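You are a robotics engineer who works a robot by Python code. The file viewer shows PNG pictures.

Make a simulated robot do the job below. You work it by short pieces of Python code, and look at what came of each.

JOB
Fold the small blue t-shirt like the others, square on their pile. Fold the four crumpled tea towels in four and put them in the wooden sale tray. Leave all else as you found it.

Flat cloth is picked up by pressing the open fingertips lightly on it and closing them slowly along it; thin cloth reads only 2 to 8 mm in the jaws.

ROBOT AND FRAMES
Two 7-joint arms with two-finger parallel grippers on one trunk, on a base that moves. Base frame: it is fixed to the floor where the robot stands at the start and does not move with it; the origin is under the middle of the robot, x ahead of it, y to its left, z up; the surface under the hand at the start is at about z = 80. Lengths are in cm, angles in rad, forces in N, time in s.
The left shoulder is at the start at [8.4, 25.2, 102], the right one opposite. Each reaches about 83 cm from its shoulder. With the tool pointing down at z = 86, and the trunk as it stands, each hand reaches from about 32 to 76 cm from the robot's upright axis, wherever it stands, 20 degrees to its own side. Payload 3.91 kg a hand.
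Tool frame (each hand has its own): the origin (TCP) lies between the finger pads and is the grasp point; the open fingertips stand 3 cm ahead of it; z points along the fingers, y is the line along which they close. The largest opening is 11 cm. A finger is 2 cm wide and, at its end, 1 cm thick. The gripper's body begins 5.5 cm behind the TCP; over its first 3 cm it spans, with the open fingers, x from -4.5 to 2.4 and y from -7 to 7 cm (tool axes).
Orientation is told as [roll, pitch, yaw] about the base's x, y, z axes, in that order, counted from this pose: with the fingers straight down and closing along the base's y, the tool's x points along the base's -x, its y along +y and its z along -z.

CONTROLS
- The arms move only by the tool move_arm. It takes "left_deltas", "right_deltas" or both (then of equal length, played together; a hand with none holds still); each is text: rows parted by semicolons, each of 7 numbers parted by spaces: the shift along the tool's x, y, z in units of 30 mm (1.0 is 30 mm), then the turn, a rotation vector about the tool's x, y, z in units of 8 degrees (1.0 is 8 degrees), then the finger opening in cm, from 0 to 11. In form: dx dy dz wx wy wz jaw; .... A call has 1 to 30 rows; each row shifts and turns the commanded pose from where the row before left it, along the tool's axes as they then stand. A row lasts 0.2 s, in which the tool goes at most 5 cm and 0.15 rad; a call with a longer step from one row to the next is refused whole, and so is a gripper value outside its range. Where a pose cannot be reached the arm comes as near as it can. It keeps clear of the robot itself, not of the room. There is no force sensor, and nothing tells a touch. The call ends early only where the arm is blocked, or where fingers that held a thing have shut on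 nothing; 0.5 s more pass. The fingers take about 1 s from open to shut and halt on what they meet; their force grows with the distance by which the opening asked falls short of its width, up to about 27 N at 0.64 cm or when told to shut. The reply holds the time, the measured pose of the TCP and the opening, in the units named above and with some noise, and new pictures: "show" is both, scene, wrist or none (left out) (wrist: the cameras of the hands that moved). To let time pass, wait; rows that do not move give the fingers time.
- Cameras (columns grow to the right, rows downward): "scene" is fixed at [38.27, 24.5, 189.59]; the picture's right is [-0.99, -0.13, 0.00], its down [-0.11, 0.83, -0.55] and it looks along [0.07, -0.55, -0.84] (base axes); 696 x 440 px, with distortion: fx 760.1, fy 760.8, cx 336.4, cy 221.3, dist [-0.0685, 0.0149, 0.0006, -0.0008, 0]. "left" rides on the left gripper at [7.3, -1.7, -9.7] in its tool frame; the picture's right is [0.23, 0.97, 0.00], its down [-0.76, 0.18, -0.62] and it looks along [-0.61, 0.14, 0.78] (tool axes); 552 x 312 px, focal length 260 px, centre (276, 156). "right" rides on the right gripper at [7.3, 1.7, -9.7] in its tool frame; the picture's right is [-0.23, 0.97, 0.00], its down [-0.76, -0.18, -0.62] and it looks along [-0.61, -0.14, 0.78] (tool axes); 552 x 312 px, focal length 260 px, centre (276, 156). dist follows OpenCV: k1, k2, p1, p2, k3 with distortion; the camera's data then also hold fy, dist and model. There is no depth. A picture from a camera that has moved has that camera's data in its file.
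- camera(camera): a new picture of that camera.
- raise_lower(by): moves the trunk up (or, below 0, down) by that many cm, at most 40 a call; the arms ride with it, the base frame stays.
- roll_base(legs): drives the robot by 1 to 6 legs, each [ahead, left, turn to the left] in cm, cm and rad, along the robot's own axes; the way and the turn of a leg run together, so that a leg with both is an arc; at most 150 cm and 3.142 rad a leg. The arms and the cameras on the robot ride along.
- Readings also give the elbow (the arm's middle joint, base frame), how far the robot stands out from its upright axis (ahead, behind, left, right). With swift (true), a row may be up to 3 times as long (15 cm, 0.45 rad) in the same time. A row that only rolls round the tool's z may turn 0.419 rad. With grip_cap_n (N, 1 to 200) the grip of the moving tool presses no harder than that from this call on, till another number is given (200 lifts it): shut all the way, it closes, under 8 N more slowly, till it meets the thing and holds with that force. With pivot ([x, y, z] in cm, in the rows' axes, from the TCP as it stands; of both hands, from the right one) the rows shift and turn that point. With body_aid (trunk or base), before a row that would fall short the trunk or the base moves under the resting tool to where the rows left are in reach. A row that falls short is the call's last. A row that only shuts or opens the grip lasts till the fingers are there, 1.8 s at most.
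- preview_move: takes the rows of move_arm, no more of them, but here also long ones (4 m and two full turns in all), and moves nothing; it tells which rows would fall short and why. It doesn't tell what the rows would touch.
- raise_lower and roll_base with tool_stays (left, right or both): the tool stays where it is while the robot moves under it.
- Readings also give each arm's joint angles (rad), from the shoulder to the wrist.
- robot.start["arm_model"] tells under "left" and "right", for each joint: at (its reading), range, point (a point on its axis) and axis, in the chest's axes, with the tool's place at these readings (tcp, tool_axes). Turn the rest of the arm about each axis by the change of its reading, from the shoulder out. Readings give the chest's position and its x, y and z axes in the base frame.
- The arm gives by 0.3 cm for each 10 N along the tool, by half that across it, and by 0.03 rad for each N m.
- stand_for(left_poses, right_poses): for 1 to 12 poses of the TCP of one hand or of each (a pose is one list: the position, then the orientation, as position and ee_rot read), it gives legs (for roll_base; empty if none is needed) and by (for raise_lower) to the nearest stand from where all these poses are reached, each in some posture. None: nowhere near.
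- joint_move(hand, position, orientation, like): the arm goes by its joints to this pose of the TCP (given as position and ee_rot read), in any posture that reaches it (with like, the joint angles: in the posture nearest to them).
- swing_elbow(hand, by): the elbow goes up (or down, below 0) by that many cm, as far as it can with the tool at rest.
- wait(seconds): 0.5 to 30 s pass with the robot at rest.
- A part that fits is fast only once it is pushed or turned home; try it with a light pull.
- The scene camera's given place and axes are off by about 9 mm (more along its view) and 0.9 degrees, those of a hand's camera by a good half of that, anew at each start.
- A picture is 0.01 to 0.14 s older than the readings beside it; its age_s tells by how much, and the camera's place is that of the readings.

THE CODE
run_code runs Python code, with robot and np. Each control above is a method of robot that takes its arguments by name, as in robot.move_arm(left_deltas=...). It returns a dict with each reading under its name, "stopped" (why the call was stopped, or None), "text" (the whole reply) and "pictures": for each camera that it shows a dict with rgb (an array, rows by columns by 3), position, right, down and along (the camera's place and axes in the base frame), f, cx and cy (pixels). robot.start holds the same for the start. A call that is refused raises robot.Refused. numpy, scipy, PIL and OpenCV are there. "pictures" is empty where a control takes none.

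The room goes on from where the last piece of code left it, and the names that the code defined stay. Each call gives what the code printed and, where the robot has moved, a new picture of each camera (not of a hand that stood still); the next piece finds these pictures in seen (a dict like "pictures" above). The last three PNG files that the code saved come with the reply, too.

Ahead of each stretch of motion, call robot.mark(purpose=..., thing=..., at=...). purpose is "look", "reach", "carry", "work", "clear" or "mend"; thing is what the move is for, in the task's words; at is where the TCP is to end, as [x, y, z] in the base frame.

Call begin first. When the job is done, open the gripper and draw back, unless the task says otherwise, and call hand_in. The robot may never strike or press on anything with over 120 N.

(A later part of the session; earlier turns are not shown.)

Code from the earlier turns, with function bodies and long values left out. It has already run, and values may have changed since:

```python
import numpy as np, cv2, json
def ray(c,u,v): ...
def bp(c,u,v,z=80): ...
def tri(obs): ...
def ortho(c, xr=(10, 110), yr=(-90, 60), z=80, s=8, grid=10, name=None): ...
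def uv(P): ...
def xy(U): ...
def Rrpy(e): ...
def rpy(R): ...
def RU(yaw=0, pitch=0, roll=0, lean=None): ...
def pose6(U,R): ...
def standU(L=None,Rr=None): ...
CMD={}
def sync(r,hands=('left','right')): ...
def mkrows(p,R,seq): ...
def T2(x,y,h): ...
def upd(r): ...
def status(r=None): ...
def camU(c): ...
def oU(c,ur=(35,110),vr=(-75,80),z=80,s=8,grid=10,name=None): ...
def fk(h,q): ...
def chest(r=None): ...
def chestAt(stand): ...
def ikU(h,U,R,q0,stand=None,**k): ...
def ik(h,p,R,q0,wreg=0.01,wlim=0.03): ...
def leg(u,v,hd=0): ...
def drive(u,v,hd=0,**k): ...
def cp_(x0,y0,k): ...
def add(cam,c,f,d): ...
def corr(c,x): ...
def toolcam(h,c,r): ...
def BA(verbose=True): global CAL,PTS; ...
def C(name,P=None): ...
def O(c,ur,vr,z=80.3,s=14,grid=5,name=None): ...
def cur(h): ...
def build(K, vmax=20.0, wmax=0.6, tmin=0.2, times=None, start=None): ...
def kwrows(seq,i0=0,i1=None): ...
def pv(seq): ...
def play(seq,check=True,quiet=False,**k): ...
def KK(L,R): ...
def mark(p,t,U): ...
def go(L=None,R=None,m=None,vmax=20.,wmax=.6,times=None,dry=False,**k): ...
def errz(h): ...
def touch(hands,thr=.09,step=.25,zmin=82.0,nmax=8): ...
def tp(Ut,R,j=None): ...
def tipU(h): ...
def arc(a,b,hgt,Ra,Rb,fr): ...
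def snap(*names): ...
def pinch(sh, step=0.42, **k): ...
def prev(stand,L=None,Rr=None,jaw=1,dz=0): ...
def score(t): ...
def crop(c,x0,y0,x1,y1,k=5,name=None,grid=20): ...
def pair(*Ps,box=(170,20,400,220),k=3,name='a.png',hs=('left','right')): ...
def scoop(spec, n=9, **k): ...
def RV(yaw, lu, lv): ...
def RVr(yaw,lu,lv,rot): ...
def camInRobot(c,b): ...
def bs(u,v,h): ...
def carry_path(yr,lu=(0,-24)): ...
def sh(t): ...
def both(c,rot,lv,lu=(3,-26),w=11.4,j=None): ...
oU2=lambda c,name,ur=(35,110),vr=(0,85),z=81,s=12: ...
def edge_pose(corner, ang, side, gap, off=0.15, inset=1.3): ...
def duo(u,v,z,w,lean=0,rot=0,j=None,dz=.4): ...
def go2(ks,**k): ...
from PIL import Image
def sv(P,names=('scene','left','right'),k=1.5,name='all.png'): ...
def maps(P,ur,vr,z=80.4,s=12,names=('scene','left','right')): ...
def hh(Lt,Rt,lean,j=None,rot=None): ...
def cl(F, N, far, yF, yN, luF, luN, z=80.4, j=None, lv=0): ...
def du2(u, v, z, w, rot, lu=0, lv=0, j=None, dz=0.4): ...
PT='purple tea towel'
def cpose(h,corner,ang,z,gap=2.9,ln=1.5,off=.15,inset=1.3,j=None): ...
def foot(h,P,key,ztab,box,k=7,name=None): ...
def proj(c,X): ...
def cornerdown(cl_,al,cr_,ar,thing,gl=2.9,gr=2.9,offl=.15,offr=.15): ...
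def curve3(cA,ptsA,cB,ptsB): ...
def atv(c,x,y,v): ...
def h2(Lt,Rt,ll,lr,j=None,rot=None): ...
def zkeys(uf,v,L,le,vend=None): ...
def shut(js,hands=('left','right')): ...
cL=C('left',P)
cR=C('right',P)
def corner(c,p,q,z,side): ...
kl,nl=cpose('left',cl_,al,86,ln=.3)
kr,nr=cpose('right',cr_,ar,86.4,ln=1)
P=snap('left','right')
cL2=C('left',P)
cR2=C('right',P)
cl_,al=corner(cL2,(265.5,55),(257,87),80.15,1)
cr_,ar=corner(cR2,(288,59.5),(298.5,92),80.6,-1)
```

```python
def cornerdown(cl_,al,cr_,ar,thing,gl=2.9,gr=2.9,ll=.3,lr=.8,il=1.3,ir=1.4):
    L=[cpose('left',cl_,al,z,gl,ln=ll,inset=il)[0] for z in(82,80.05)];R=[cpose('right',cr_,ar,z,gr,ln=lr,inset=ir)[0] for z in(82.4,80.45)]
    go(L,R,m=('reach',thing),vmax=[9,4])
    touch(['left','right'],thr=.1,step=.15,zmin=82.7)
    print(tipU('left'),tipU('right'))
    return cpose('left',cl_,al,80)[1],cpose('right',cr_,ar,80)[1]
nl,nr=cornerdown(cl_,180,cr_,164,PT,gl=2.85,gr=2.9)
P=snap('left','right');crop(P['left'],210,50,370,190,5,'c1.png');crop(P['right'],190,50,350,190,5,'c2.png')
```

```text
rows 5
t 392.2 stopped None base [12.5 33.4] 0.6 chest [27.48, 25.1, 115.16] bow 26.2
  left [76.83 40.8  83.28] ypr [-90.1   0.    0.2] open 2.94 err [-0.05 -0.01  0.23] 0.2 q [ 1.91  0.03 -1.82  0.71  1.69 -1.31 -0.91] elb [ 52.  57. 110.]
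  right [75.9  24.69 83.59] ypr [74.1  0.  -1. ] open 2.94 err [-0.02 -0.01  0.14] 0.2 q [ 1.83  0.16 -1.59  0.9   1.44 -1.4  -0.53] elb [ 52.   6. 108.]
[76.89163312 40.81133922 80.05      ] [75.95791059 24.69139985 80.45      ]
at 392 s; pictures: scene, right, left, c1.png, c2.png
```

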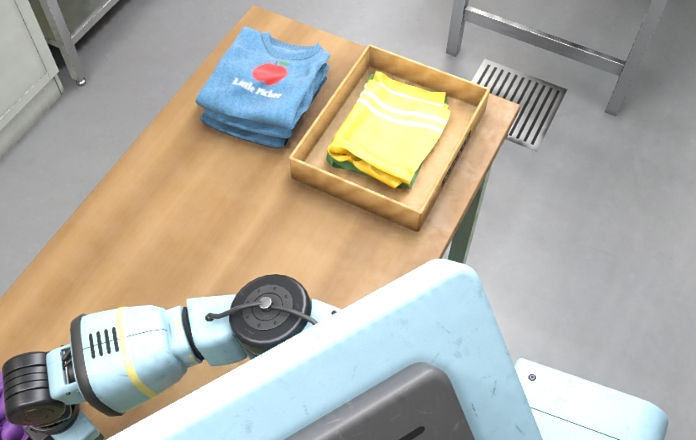

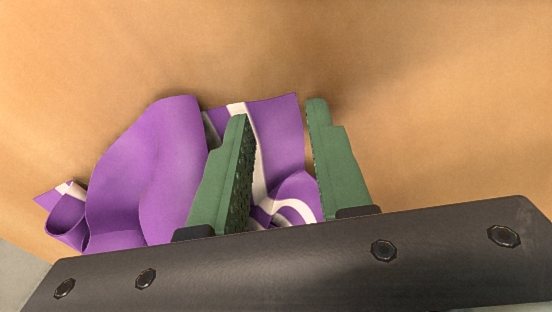

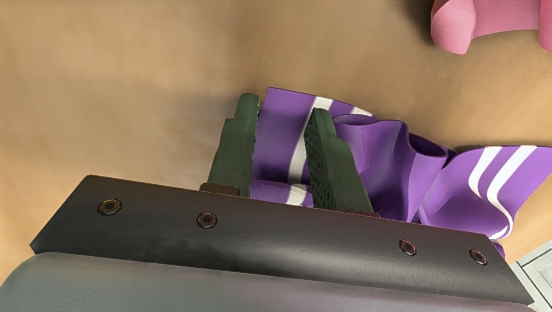

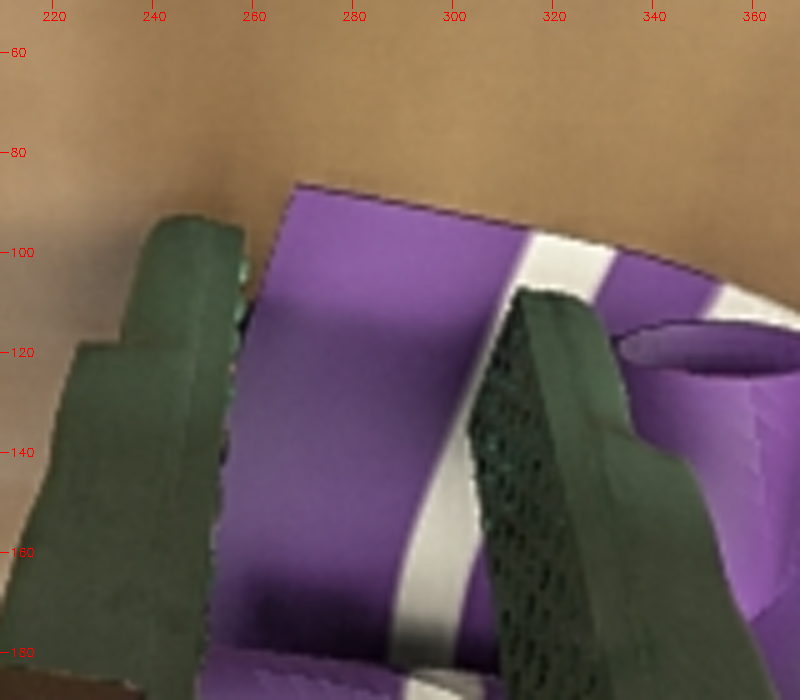

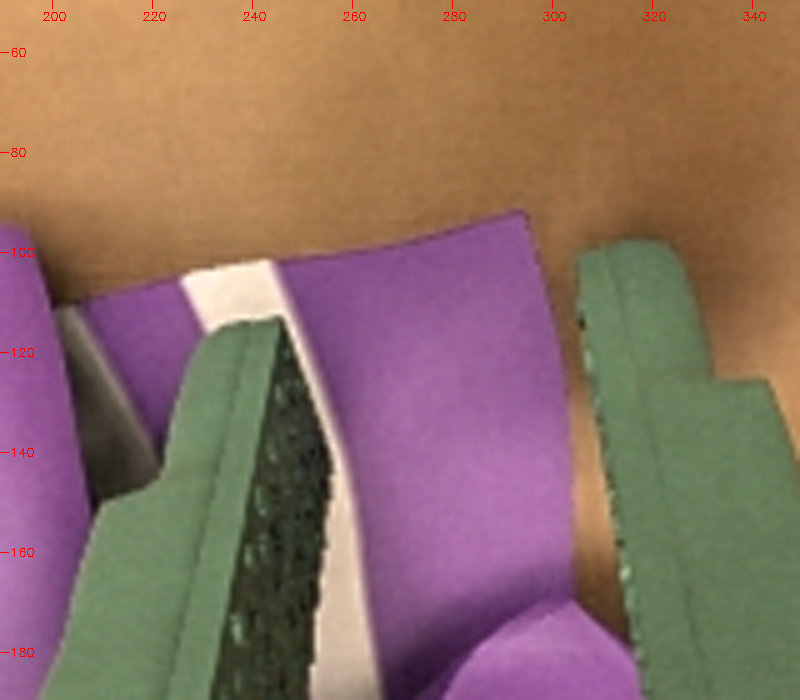

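```python
CMD['left'][0]=CMD['left'][0]+0  # keep
try: pinch({'left':nl,'right':nr},step=.47)
except Exception as e: print(e)
P=snap('left','right');crop(P['left'],210,50,370,190,5,'c1.png');crop(P['right'],190,50,350,190,5,'c2.png')
```

```text
rows 7
t 394.4 stopped None base [12.5 33.4] 0.6 chest [27.47, 25.09, 115.1] bow 26.2
  left [75.68 40.75 83.24] ypr [-89.9   0.1   0.5] open 0.17 err [ 0.03 -0.06  0.19] 0.3 q [ 1.94  0.08 -1.87  0.83  1.71 -1.28 -0.83] elb [ 52.  58. 110.]
  right [74.8  25.07 83.82] ypr [74.2  0.2 -1.2] open 0.76 err [0.08 0.02 0.37] 0.5 q [ 1.84  0.18 -1.59  0.98  1.42 -1.41 -0.47] elb [ 52.   5. 108.]
at 394 s; pictures: scene, right, left, c1.png, c2.png
```

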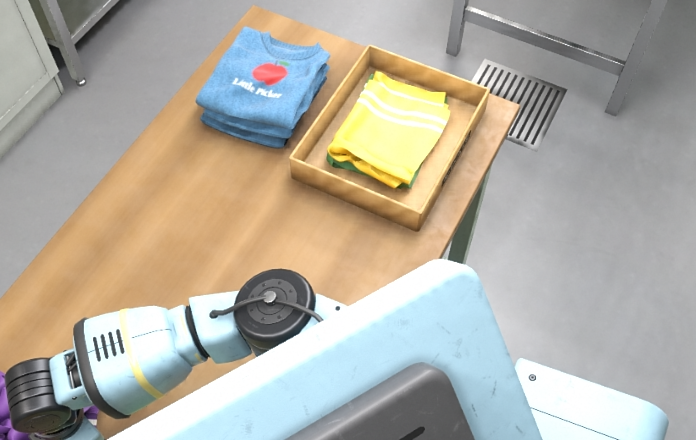

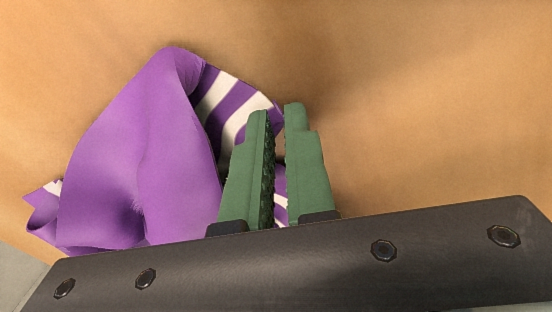

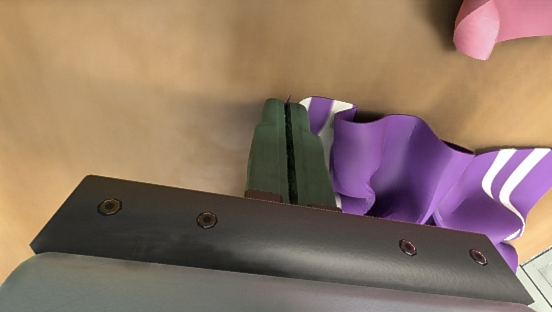

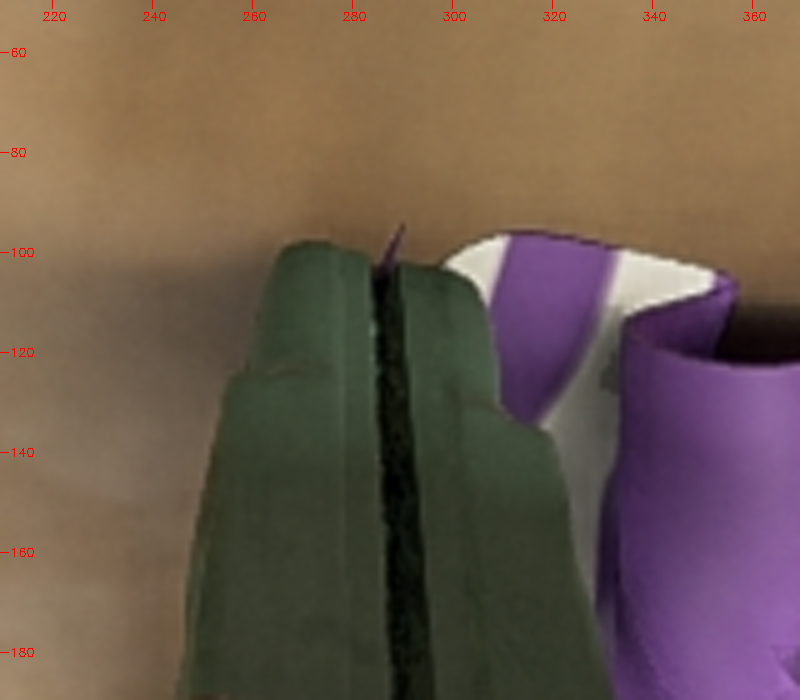

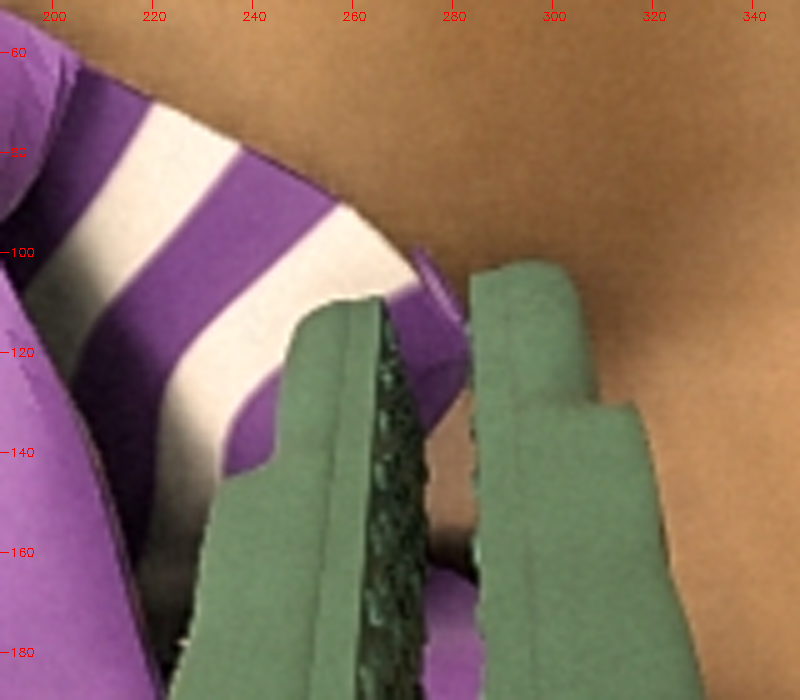

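```python
mark('work',PT,cur('left')[0]+[0,0,1.5])
K={h:[(cur(h)[0]+[0,0,dz],cur(h)[1],0) for dz in(.25,.46,.67,.9,1.5)] for h in('left','right')}
try: play(K,check=False)
except Exception as e: print(e)
P=snap('left','right');crop(P['left'],210,50,370,190,5,'c1.png');crop(P['right'],190,50,350,190,5,'c2.png')
```

```text
rows 5
t 395.7 stopped None base [12.5 33.4] 0.6 chest [27.55, 25.08, 115.09] bow 26.3
  left [75.7  40.81 84.57] ypr [-89.8   0.    0.3] open 0.17 err [0.05 0.   0.02] 0.2 q [ 1.96  0.09 -1.86  0.85  1.71 -1.3  -0.82] elb [ 52.  59. 111.]
  right [74.73 25.14 84.99] ypr [74.2  0.3 -0.8] open 0.28 err [0.01 0.09 0.04] 0.4 q [ 1.85  0.19 -1.58  1.    1.43 -1.44 -0.47] elb [ 52.   5. 108.]
at 396 s; pictures: scene, right, left, c1.png, c2.png
```

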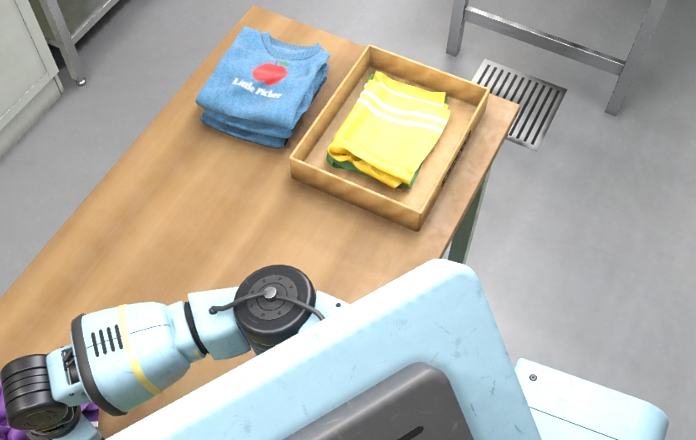

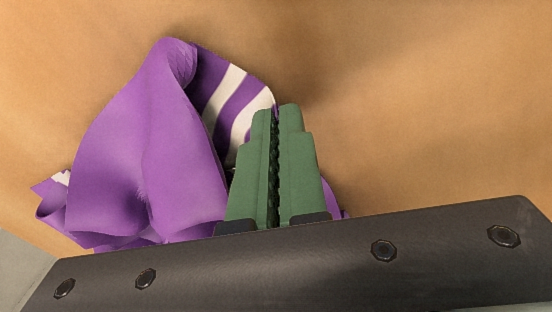

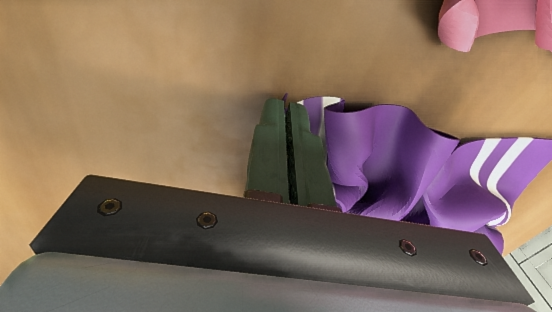

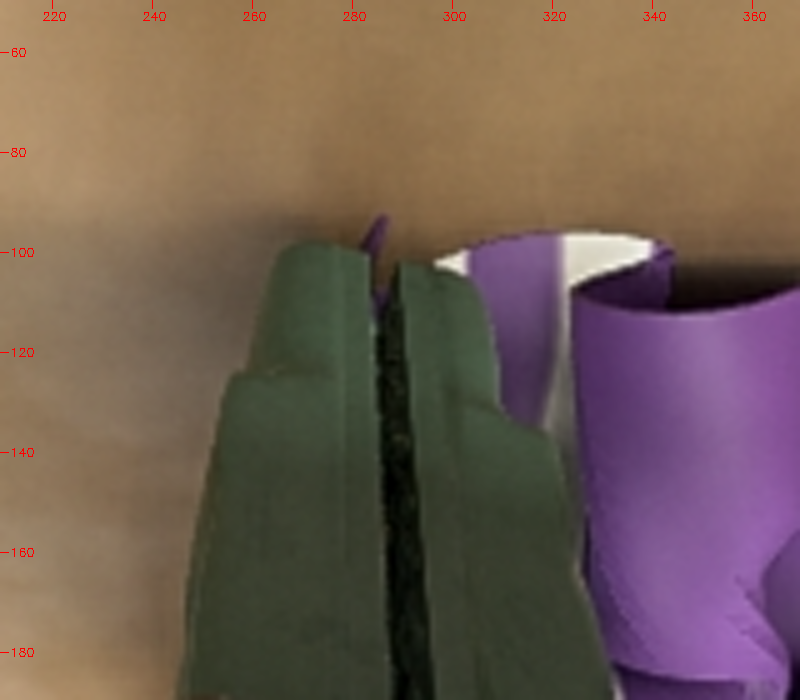

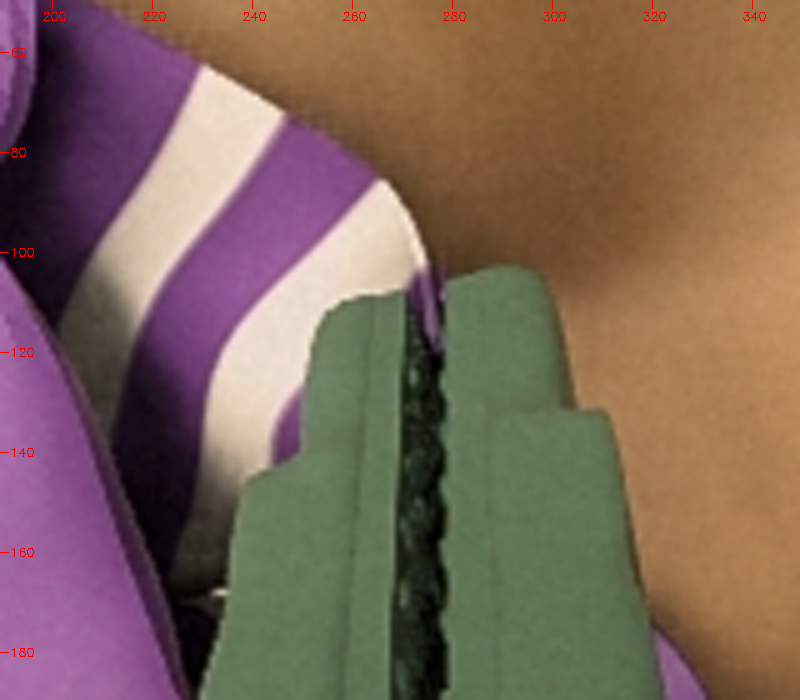

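```python
ks=[hh((76,41,87),(75,23.5,87.4),-4,rot=-7),duo(76,31,101,23,-10),duo(68,32,117,26.5,-20),duo(56.5,33.4,130.5,27.8,-30)]
go2(ks,dry=True)
go2(ks,m=('work',PT),vmax=[8,16,20,16])
P=snap();sv(P,('left','right'),1.8)
```

```text
15 every row is in reach
rows 19
t 399.9 stopped None base [12.5 33.4] 0.6 chest [27.52, 25.07, 115.24] bow 26.2
  left [ 54.98  47.36 133.07] ypr [-90.1   0.   29.8] open 0.17 err [-0.02  0.06 -0.03] 0.2 q [ 2.86  0.58 -1.46  1.74  1.88 -1.79 -0.36] elb [ 38.  74. 136.]
  right [ 54.96  19.57 133.51] ypr [ 90.1   0.2 -29.9] open 0.28 err [-0.04  0.07  0.01] 0.2 q [ 2.73  0.55 -1.27  1.74  1.8  -1.94 -0.31] elb [ 41.  -7. 134.]
at 400 s; pictures: scene, right, left, left_v.png, right_v.png
```

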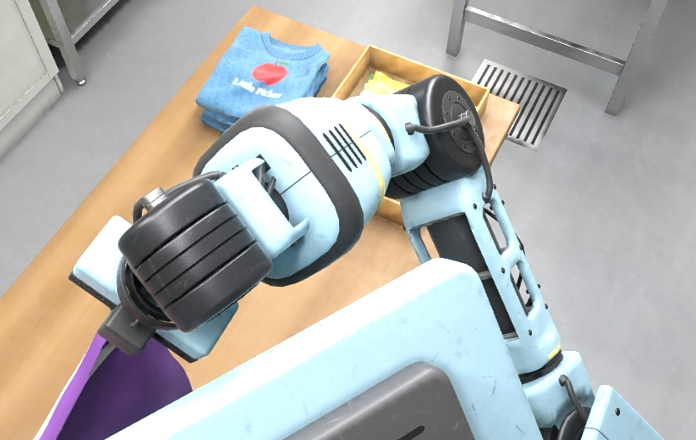

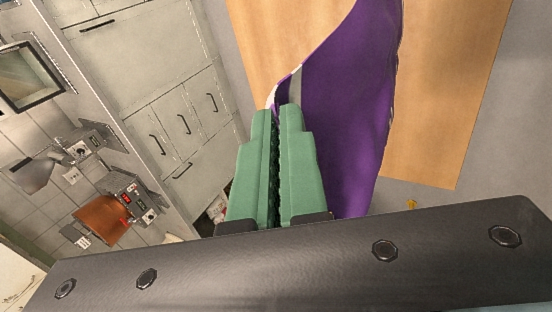

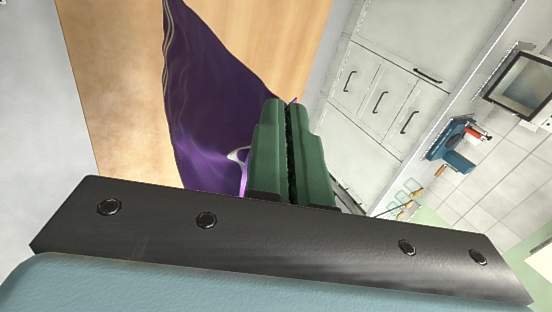

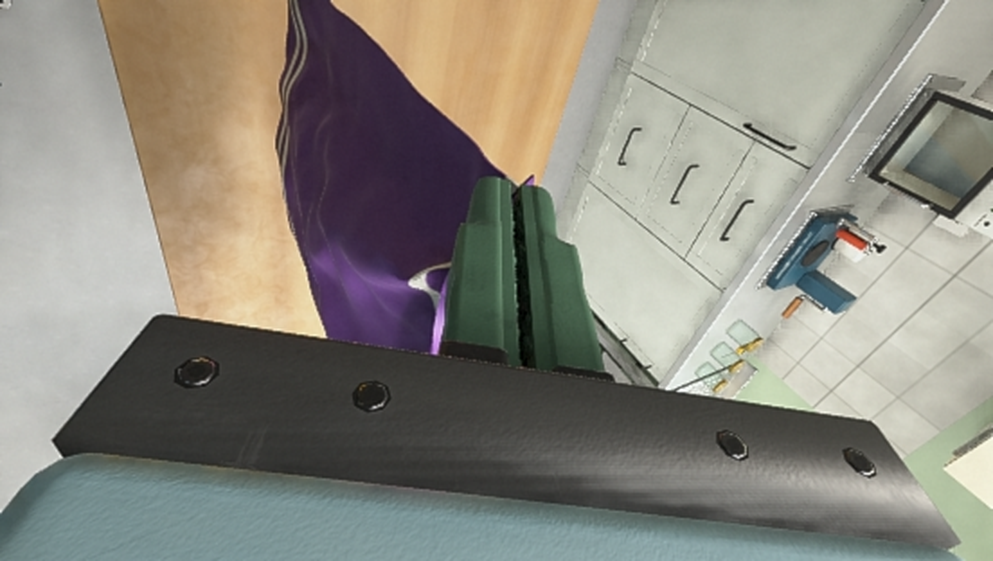

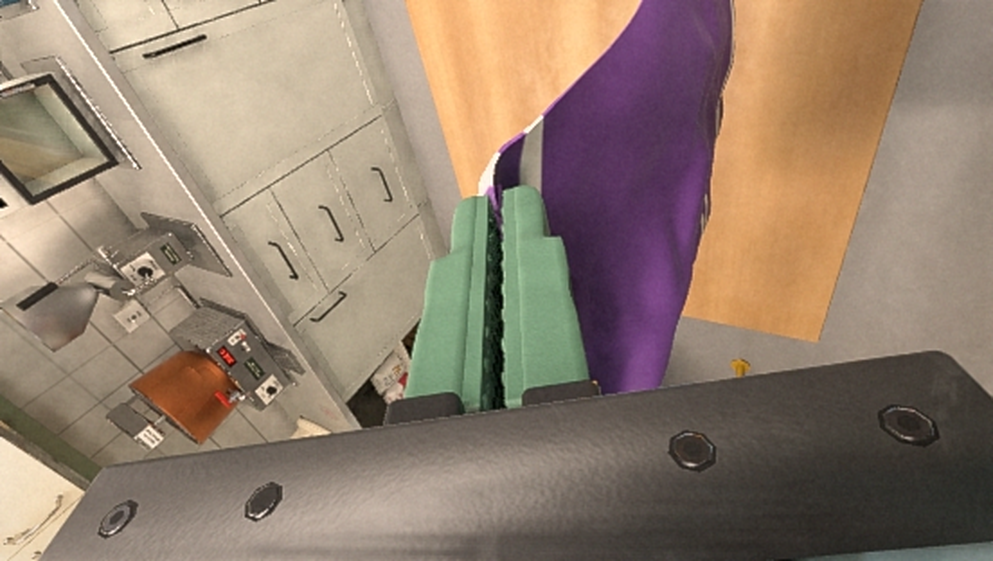

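```python
mark('carry',PT,(50,5,133))
r=drive(7,-8.5,0)
vc=(tipU('left')[1]+tipU('right')[1])/2;uc=(tipU('left')[0]+tipU('right')[0])/2;print(uc,vc)
ks=[duo(51.2,-8.5,125.5,28.8,-30),duo(57.8,-8.5,120,29.0,-26),duo(69,-8.5,109.5,29.0,-18)]
go2(ks,m=('work',PT),vmax=[9,12,13])
P=snap();maps(P,(42,85),(-35,15),80.3,14)
```

```text
t 404.9 stopped None base [ 6.5 -8.9] -1.0 chest [7.18, -12.33, 115.21] bow 26.2
  left [ 49.59   4.14 133.08] ypr [-91.6   0.   29.7] open 0.17 err [0. 0. 0.] 0.0 q [ 2.86  0.57 -1.46  1.74  1.88 -1.79 -0.36] elb [ 33.  31. 136.]
  right [ 48.75 -23.64 133.48] ypr [ 88.6   0.  -30.2] open 0.28 err [0. 0. 0.] 0.0 q [ 2.73  0.55 -1.27  1.74  1.79 -1.93 -0.31] elb [ 34. -50. 134.]
50.66860735429297 -9.792814962197482
rows 13
t 408.1 stopped None base [ 6.5 -8.9] -1.0 chest [7.14, -12.35, 115.31] bow 26.1
  left [ 68.08   5.98 112.36] ypr [-90.1  -0.1  18.2] open 0.17 err [ 0.01 -0.02  0.01] 0.2 q [ 2.4   0.5  -1.67  1.42  1.63 -1.51 -0.64] elb [ 42.  29. 125.]
  right [ 68.11 -23.01 112.72] ypr [ 90.2   0.2 -17.9] open 0.28 err [ 0.04 -0.01 -0.03] 0.3 q [ 2.29  0.42 -1.48  1.35  1.51 -1.63 -0.66] elb [ 43. -46. 123.]
at 408 s; pictures: scene, right, left, o_scene.png, o_left.png, o_right.png
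```

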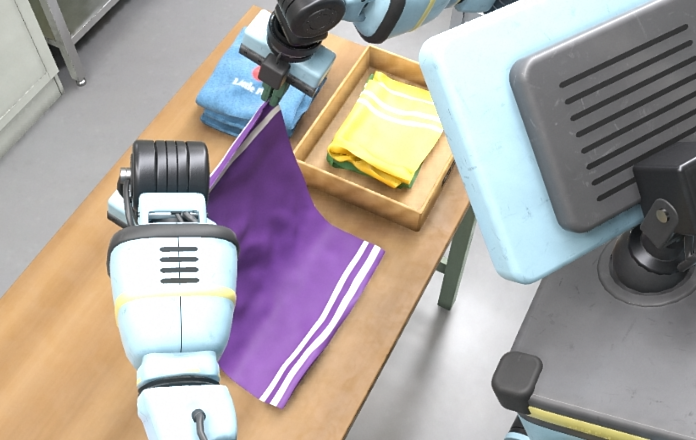

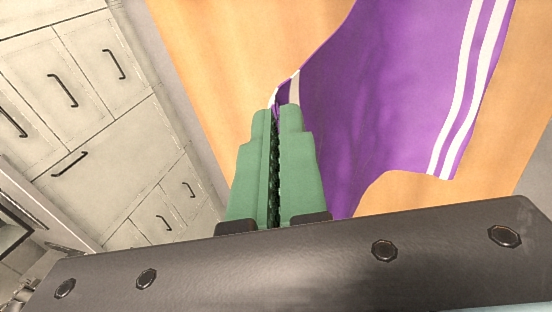

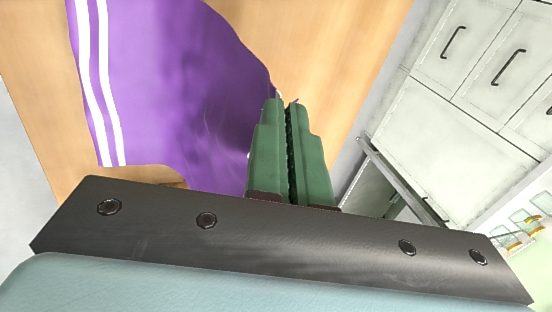

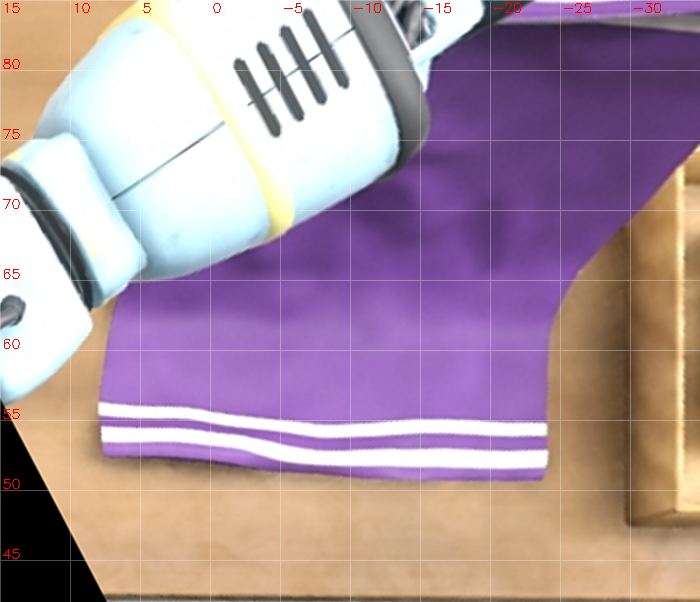

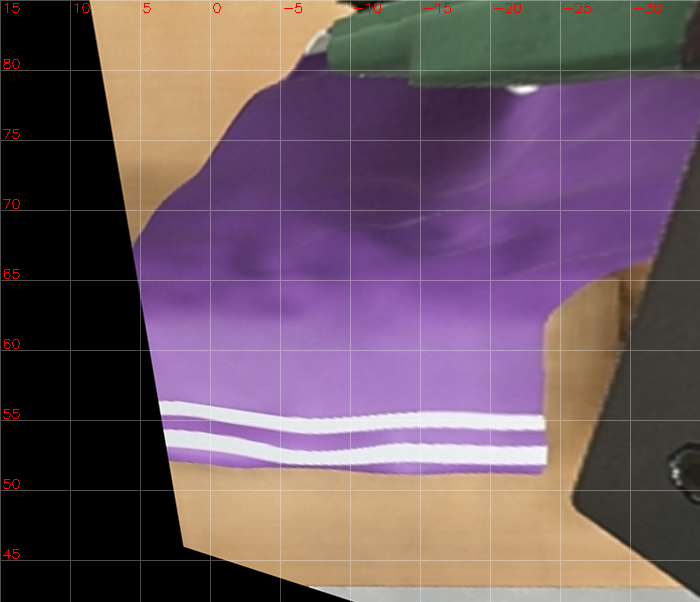

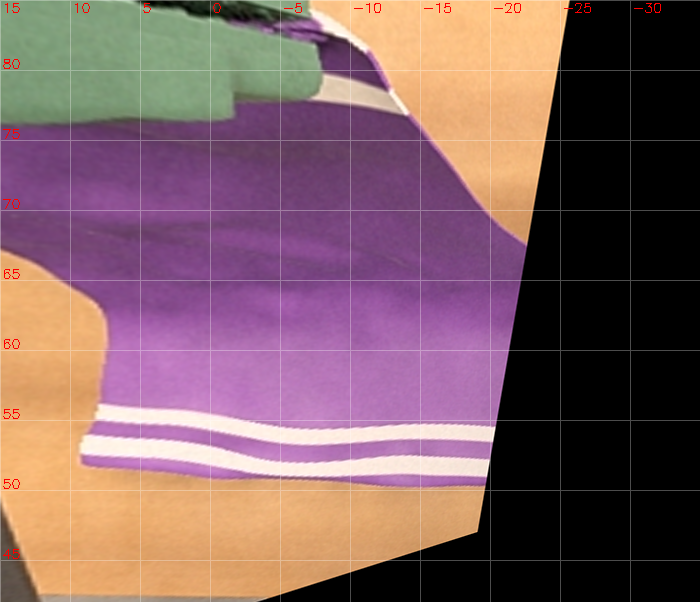

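```python
ks=[duo(59,-8.5,119.5,29,-26),duo(49.5,-8.5,127,29,-30)]
ks2=[duo(51,-8.5,125.0,29,-30),duo(58.5,-8.5,122.3,29,-27),duo(62.5,-8.5,118.5,29,-24),duo(69.5,-8.5,110.5,29,-18)]
go2(ks+ks2,dry=True)
go2(ks,m=('mend',PT),vmax=14)
P=snap();sv(P,('left','right'),1.8)
```

```text
15 every row is in reach
rows 10
t 411.9 stopped None base [ 6.5 -8.9] -1.0 chest [7.31, -12.4, 114.52] bow 26.8
  left [ 47.99   5.99 129.66] ypr [-89.9   0.   29.9] open 0.17 err [-0.01 -0.01  0.06] 0.1 q [ 2.84  0.66 -1.44  1.89  1.88 -1.79 -0.27] elb [ 33.  34. 134.]
  right [ 47.98 -23.03 130.02] ypr [ 90.2  -0.2 -30.1] open 0.28 err [-0.02 -0.03  0.02] 0.3 q [ 2.68  0.57 -1.24  1.85  1.79 -1.91 -0.25] elb [ 35. -50. 132.]
at 412 s; pictures: scene, right, left, left_v.png, right_v.png
```

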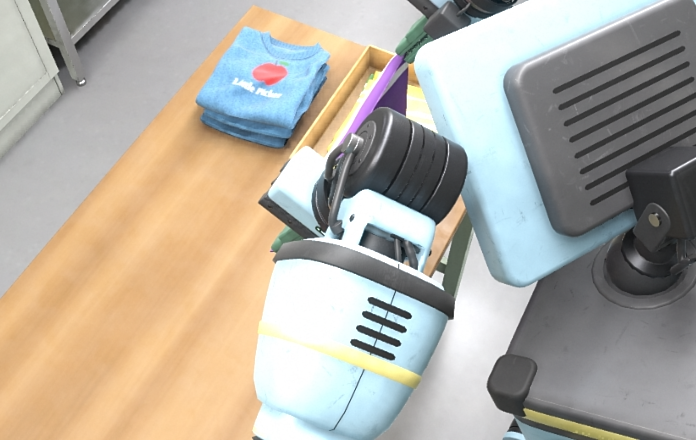

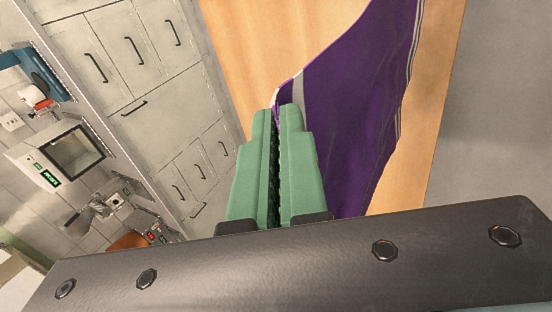

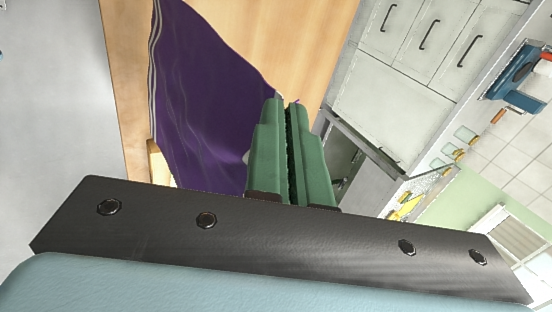

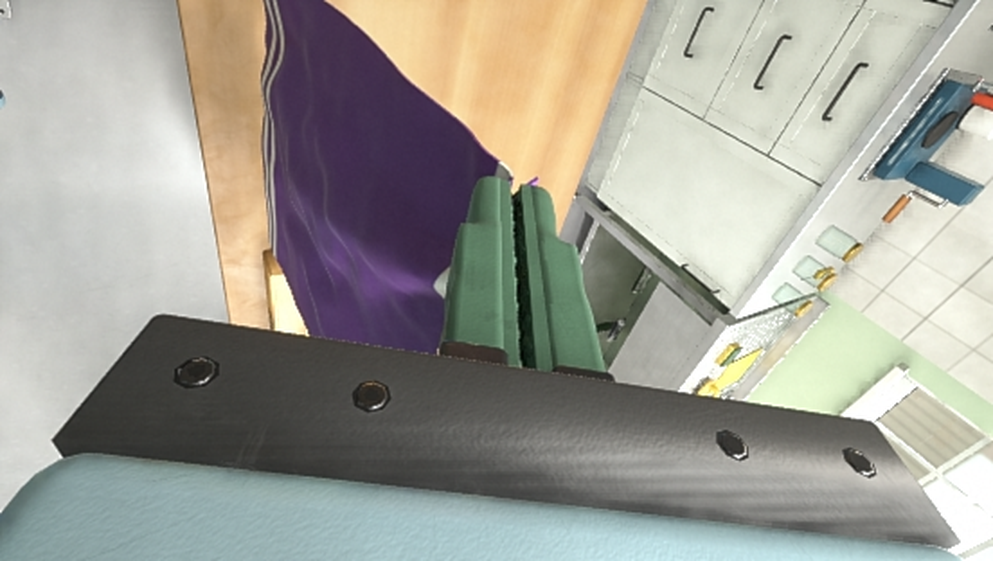

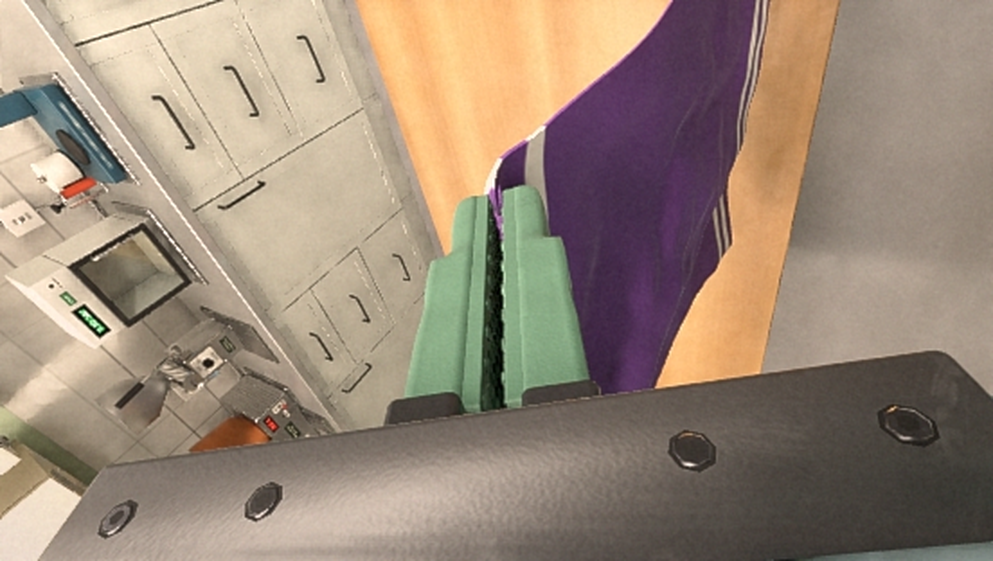

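```python
cL=C('left',P);cR=C('right',P)
for v in(6.5,7.5): print(atv(cR,403,141,v).round(1))
for v in(-23,-24): print(atv(cL,152,138,v).round(1))
crop(P['right'],380,0,440,170,5,'c1.png');crop(P['left'],135,0,195,170,5,'c2.png')
```

```text
[48.3  6.5 89.2]
[48.4  7.5 87.9]
[ 47.9 -23.   89.3]
[ 48.1 -24.   88. ]
at 412 s; pictures: c1.png, c2.png
```

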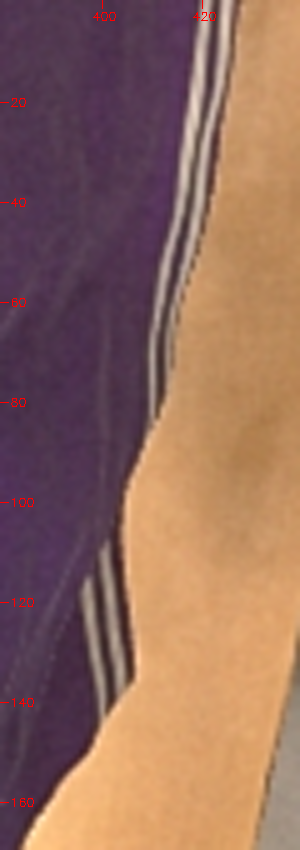

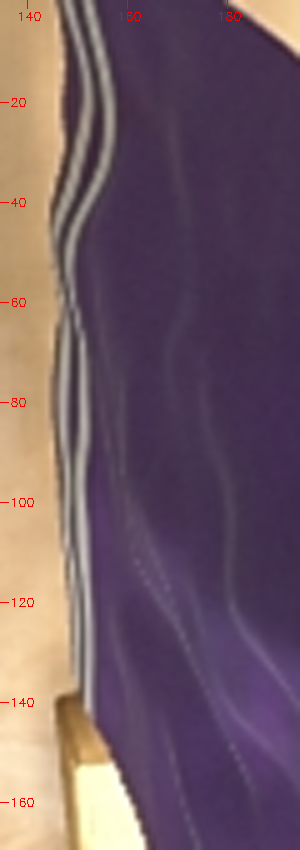

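```python
ks=[duo(41,-8.5,124.5,29,-26),duo(41,-8.5,118.5,29,-22),duo(50,-8.5,116,29,-20),duo(60,-8.5,113.3,29,-18),duo(69.5,-8.5,110.3,29,-16)]
go2(ks,dry=True)
go2(ks,m=('mend',PT),vmax=[13,11,14,14,10])
P=snap();maps(P,(42,85),(-35,15),80.3,14)
```

```text
12 right hand would fall short: row 1, 2, 3, 4 (row 1: the arm would meet the robot's body; short by 2.8 cm and 0.017 rad; another posture of the arm reaches the last pose; with body_aid the robot looks for a place from which the rows are in reach)
PREVIEW right hand would fall short: row 1, 2, 3, 4, 5, 6 (row 1: the arm would meet the robot's body; short by 1.2 cm and 0.017 rad; another posture of the arm reaches the last pose; with body_aid the robot looks for a place from which the rows are in reach)
Traceback (most recent call last):
  File "code172", line 3, in <module>
    go2(ks,m=('mend',PT),vmax=[13,11,14,14,10])
    ~~~^^^^^^^^^^^^^^^^^^^^^^^^^^^^^^^^^^^^^^^^
  File "code91", line 5, in go2
    def go2(ks,**k): return go([a[0] for a in ks],[a[1] for a in ks],**k)
                            ~~^^^^^^^^^^^^^^^^^^^^^^^^^^^^^^^^^^^^^^^^^^^
  File "code18", line 53, in go
    return play(seq,**k)
  File "code18", line 38, in play
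    if 'short' in t: print('PREVIEW',t); raise Exception('would fall short')
                                         ^^^^^^^^^^^^^^^^^^^^^^^^^^^^^^^^^^^
Exception: would fall short
at 415 s; pictures: scene
```

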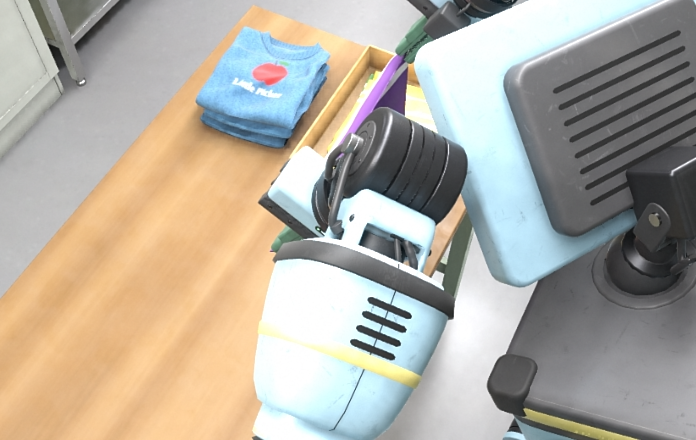

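```python
for l1,l2 in((-18,-12),(-14,-8),(-10,-5),(-5,0)):
    ks=[duo(41.5,-8.5,124,29,l1),duo(41,-8.5,118.5,29,l2),duo(50,-8.5,116,29,-12),duo(60,-8.5,113.3,29,-14),duo(69.5,-8.5,110.3,29,-16)]
    print(l1,l2,end=' ');go2(ks,dry=True)
```

```text
-18 -12 11 right hand would fall short: row 1, 2 (row 1: the arm would meet the robot's body; short by 2.4 cm and 0.052 rad; another posture of the arm reaches the last pose; with body_aid the robot looks for a place from which the rows are in reach)
-14 -8 12 right hand would fall short: row 2 (row 2: the arm would meet the robot's body; short by 3.6 cm and 0.105 rad; another posture of the arm reaches the last pose; with body_aid the robot looks for a place from which the rows are in reach)
-10 -5 12 right hand would fall short: row 2 (row 2: the arm would meet the robot's body; short by 0.9 cm and 0.035 rad; another posture of the arm reaches the last pose; with body_aid the robot looks for a place from which the rows are in reach)
-5 0 13 every row is in reach
at 415 s; pictures: scene
```

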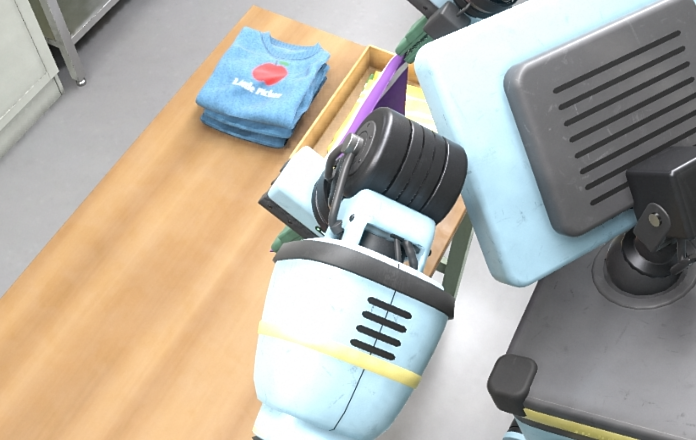

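```python
ks=[duo(45.5,-8.5,125.5,29,-14),duo(40.3,-8.5,123.8,29,-1),duo(40.3,-8.5,118.5,29,2),duo(50,-8.5,116,29,-8),duo(60,-8.5,113.3,29,-13),duo(69.5,-8.5,110.3,29,-16)]
go2(ks,m=('mend',PT),vmax=[11,10,9,14,14,10])
P=snap();maps(P,(42,85),(-35,15),80.3,14)
```

```text
rows 20
t 419.2 stopped None base [ 6.5 -8.9] -1.0 chest [7.3, -12.37, 114.62] bow 26.7
  left [ 68.73   6.07 113.17] ypr [-90.2   0.   16. ] open 0.17 err [ 0.06  0.07 -0.01] 0.2 q [ 2.43  0.46 -1.66  1.33  1.68 -1.56 -0.69] elb [ 42.  28. 125.]
  right [ 68.75 -23.04 113.6 ] ypr [ 90.    0.1 -15.9] open 0.28 err [ 0.08 -0.04  0.02] 0.2 q [ 2.35  0.38 -1.52  1.26  1.58 -1.64 -0.71] elb [ 43. -44. 124.]
at 419 s; pictures: scene, right, left, o_scene.png, o_left.png, o_right.png
```

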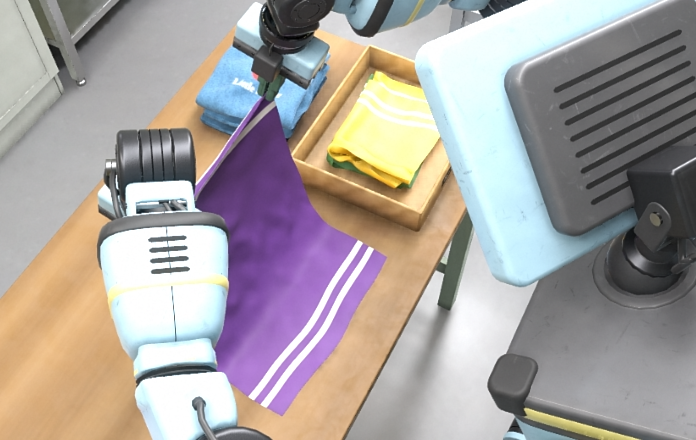

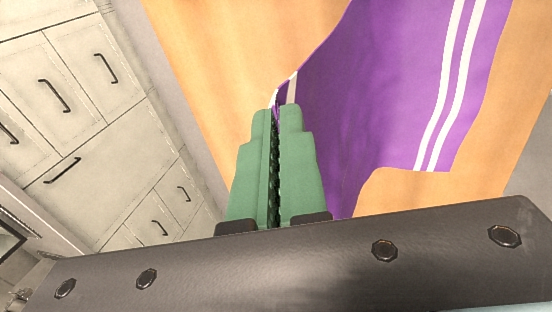

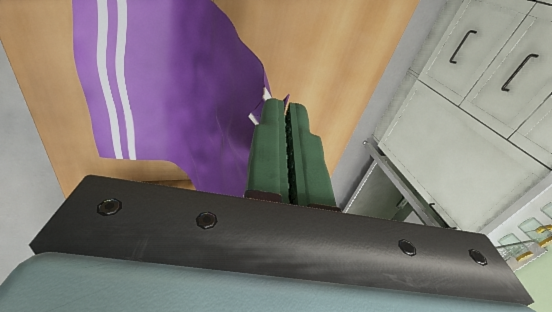

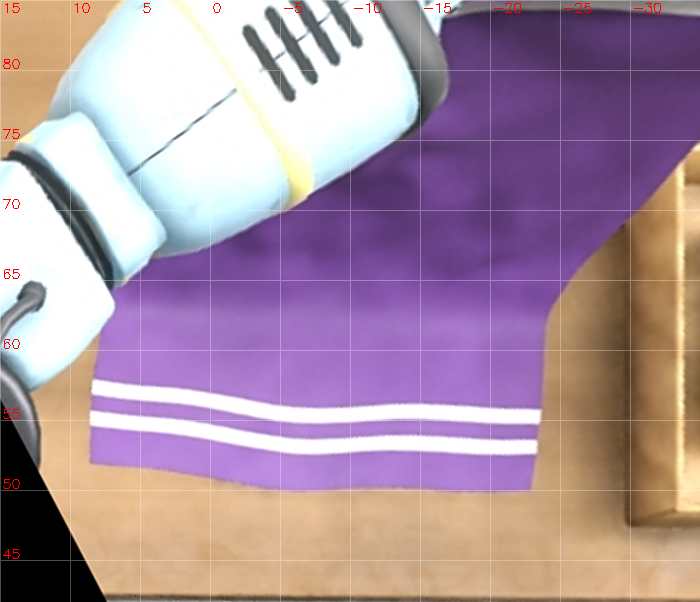

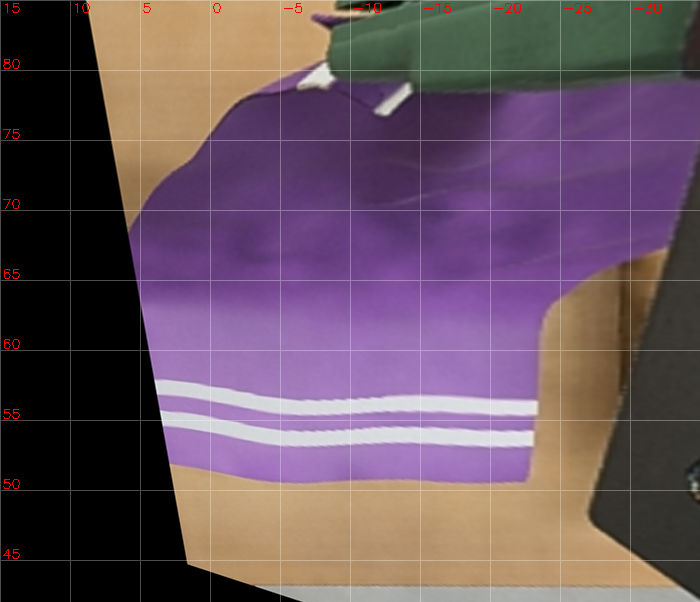

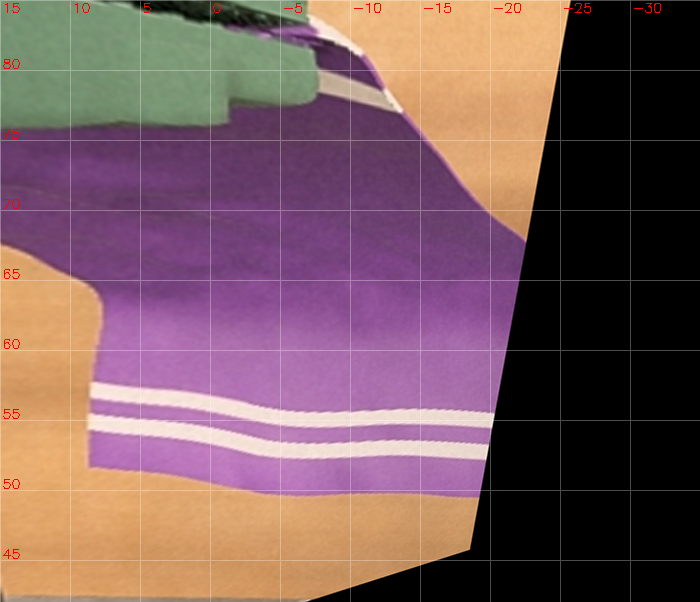

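```python
Z=zkeys((74.2,72.9),(5.5,-23.5),(20.15,20.7),(-22,-15),vend=(7.2,-21.8))
go2(Z,dry=True)
go2(Z[:1],m=('work',PT),vmax=10)
go2(Z[1:4],m=('work',PT),vmax=[10,12,8])
P=snap();maps(P,(45,82),(-30,16),80.4,16)
```

```text
12 every row is in reach
rows 6
t 421.8 stopped None base [ 6.5 -8.9] -1.0 chest [7.36, -12.39, 114.49] bow 26.9
  left [ 74.25   5.54 103.54] ypr [-92.7  -0.2  14.1] open 0.17 err [ 0.08  0.01 -0.02] 0.3 q [ 2.25  0.36 -1.69  1.1   1.6  -1.43 -0.86] elb [ 45.  25. 120.]
  right [ 72.89 -23.49 104.52] ypr [ 87.7   0.2 -14.2] open 0.28 err [ 0.01 -0.02  0.01] 0.4 q [ 2.21  0.33 -1.58  1.12  1.52 -1.51 -0.75] elb [ 45. -43. 119.]
rows 13
t 424.9 stopped None base [ 6.5 -8.9] -1.0 chest [7.31, -12.36, 114.62] bow 26.7
  left [55.59  7.12 87.8 ] ypr [-93.6   0.2  20.9] open 0.17 err [ 0.01  0.02 -0.  ] 0.3 q [ 2.09  0.73 -1.9   2.09  1.08 -1.23 -0.14] elb [ 40.  36. 114.]
  right [ 54.13 -21.95  88.35] ypr [ 86.4   0.2 -14.8] open 0.28 err [ 0.1  -0.03  0.05] 0.2 q [ 2.01  0.59 -1.76  2.01  1.2  -1.38 -0.05] elb [ 41. -51. 112.]
at 425 s; pictures: scene, right, left, o_scene.png, o_left.png, o_right.png
```

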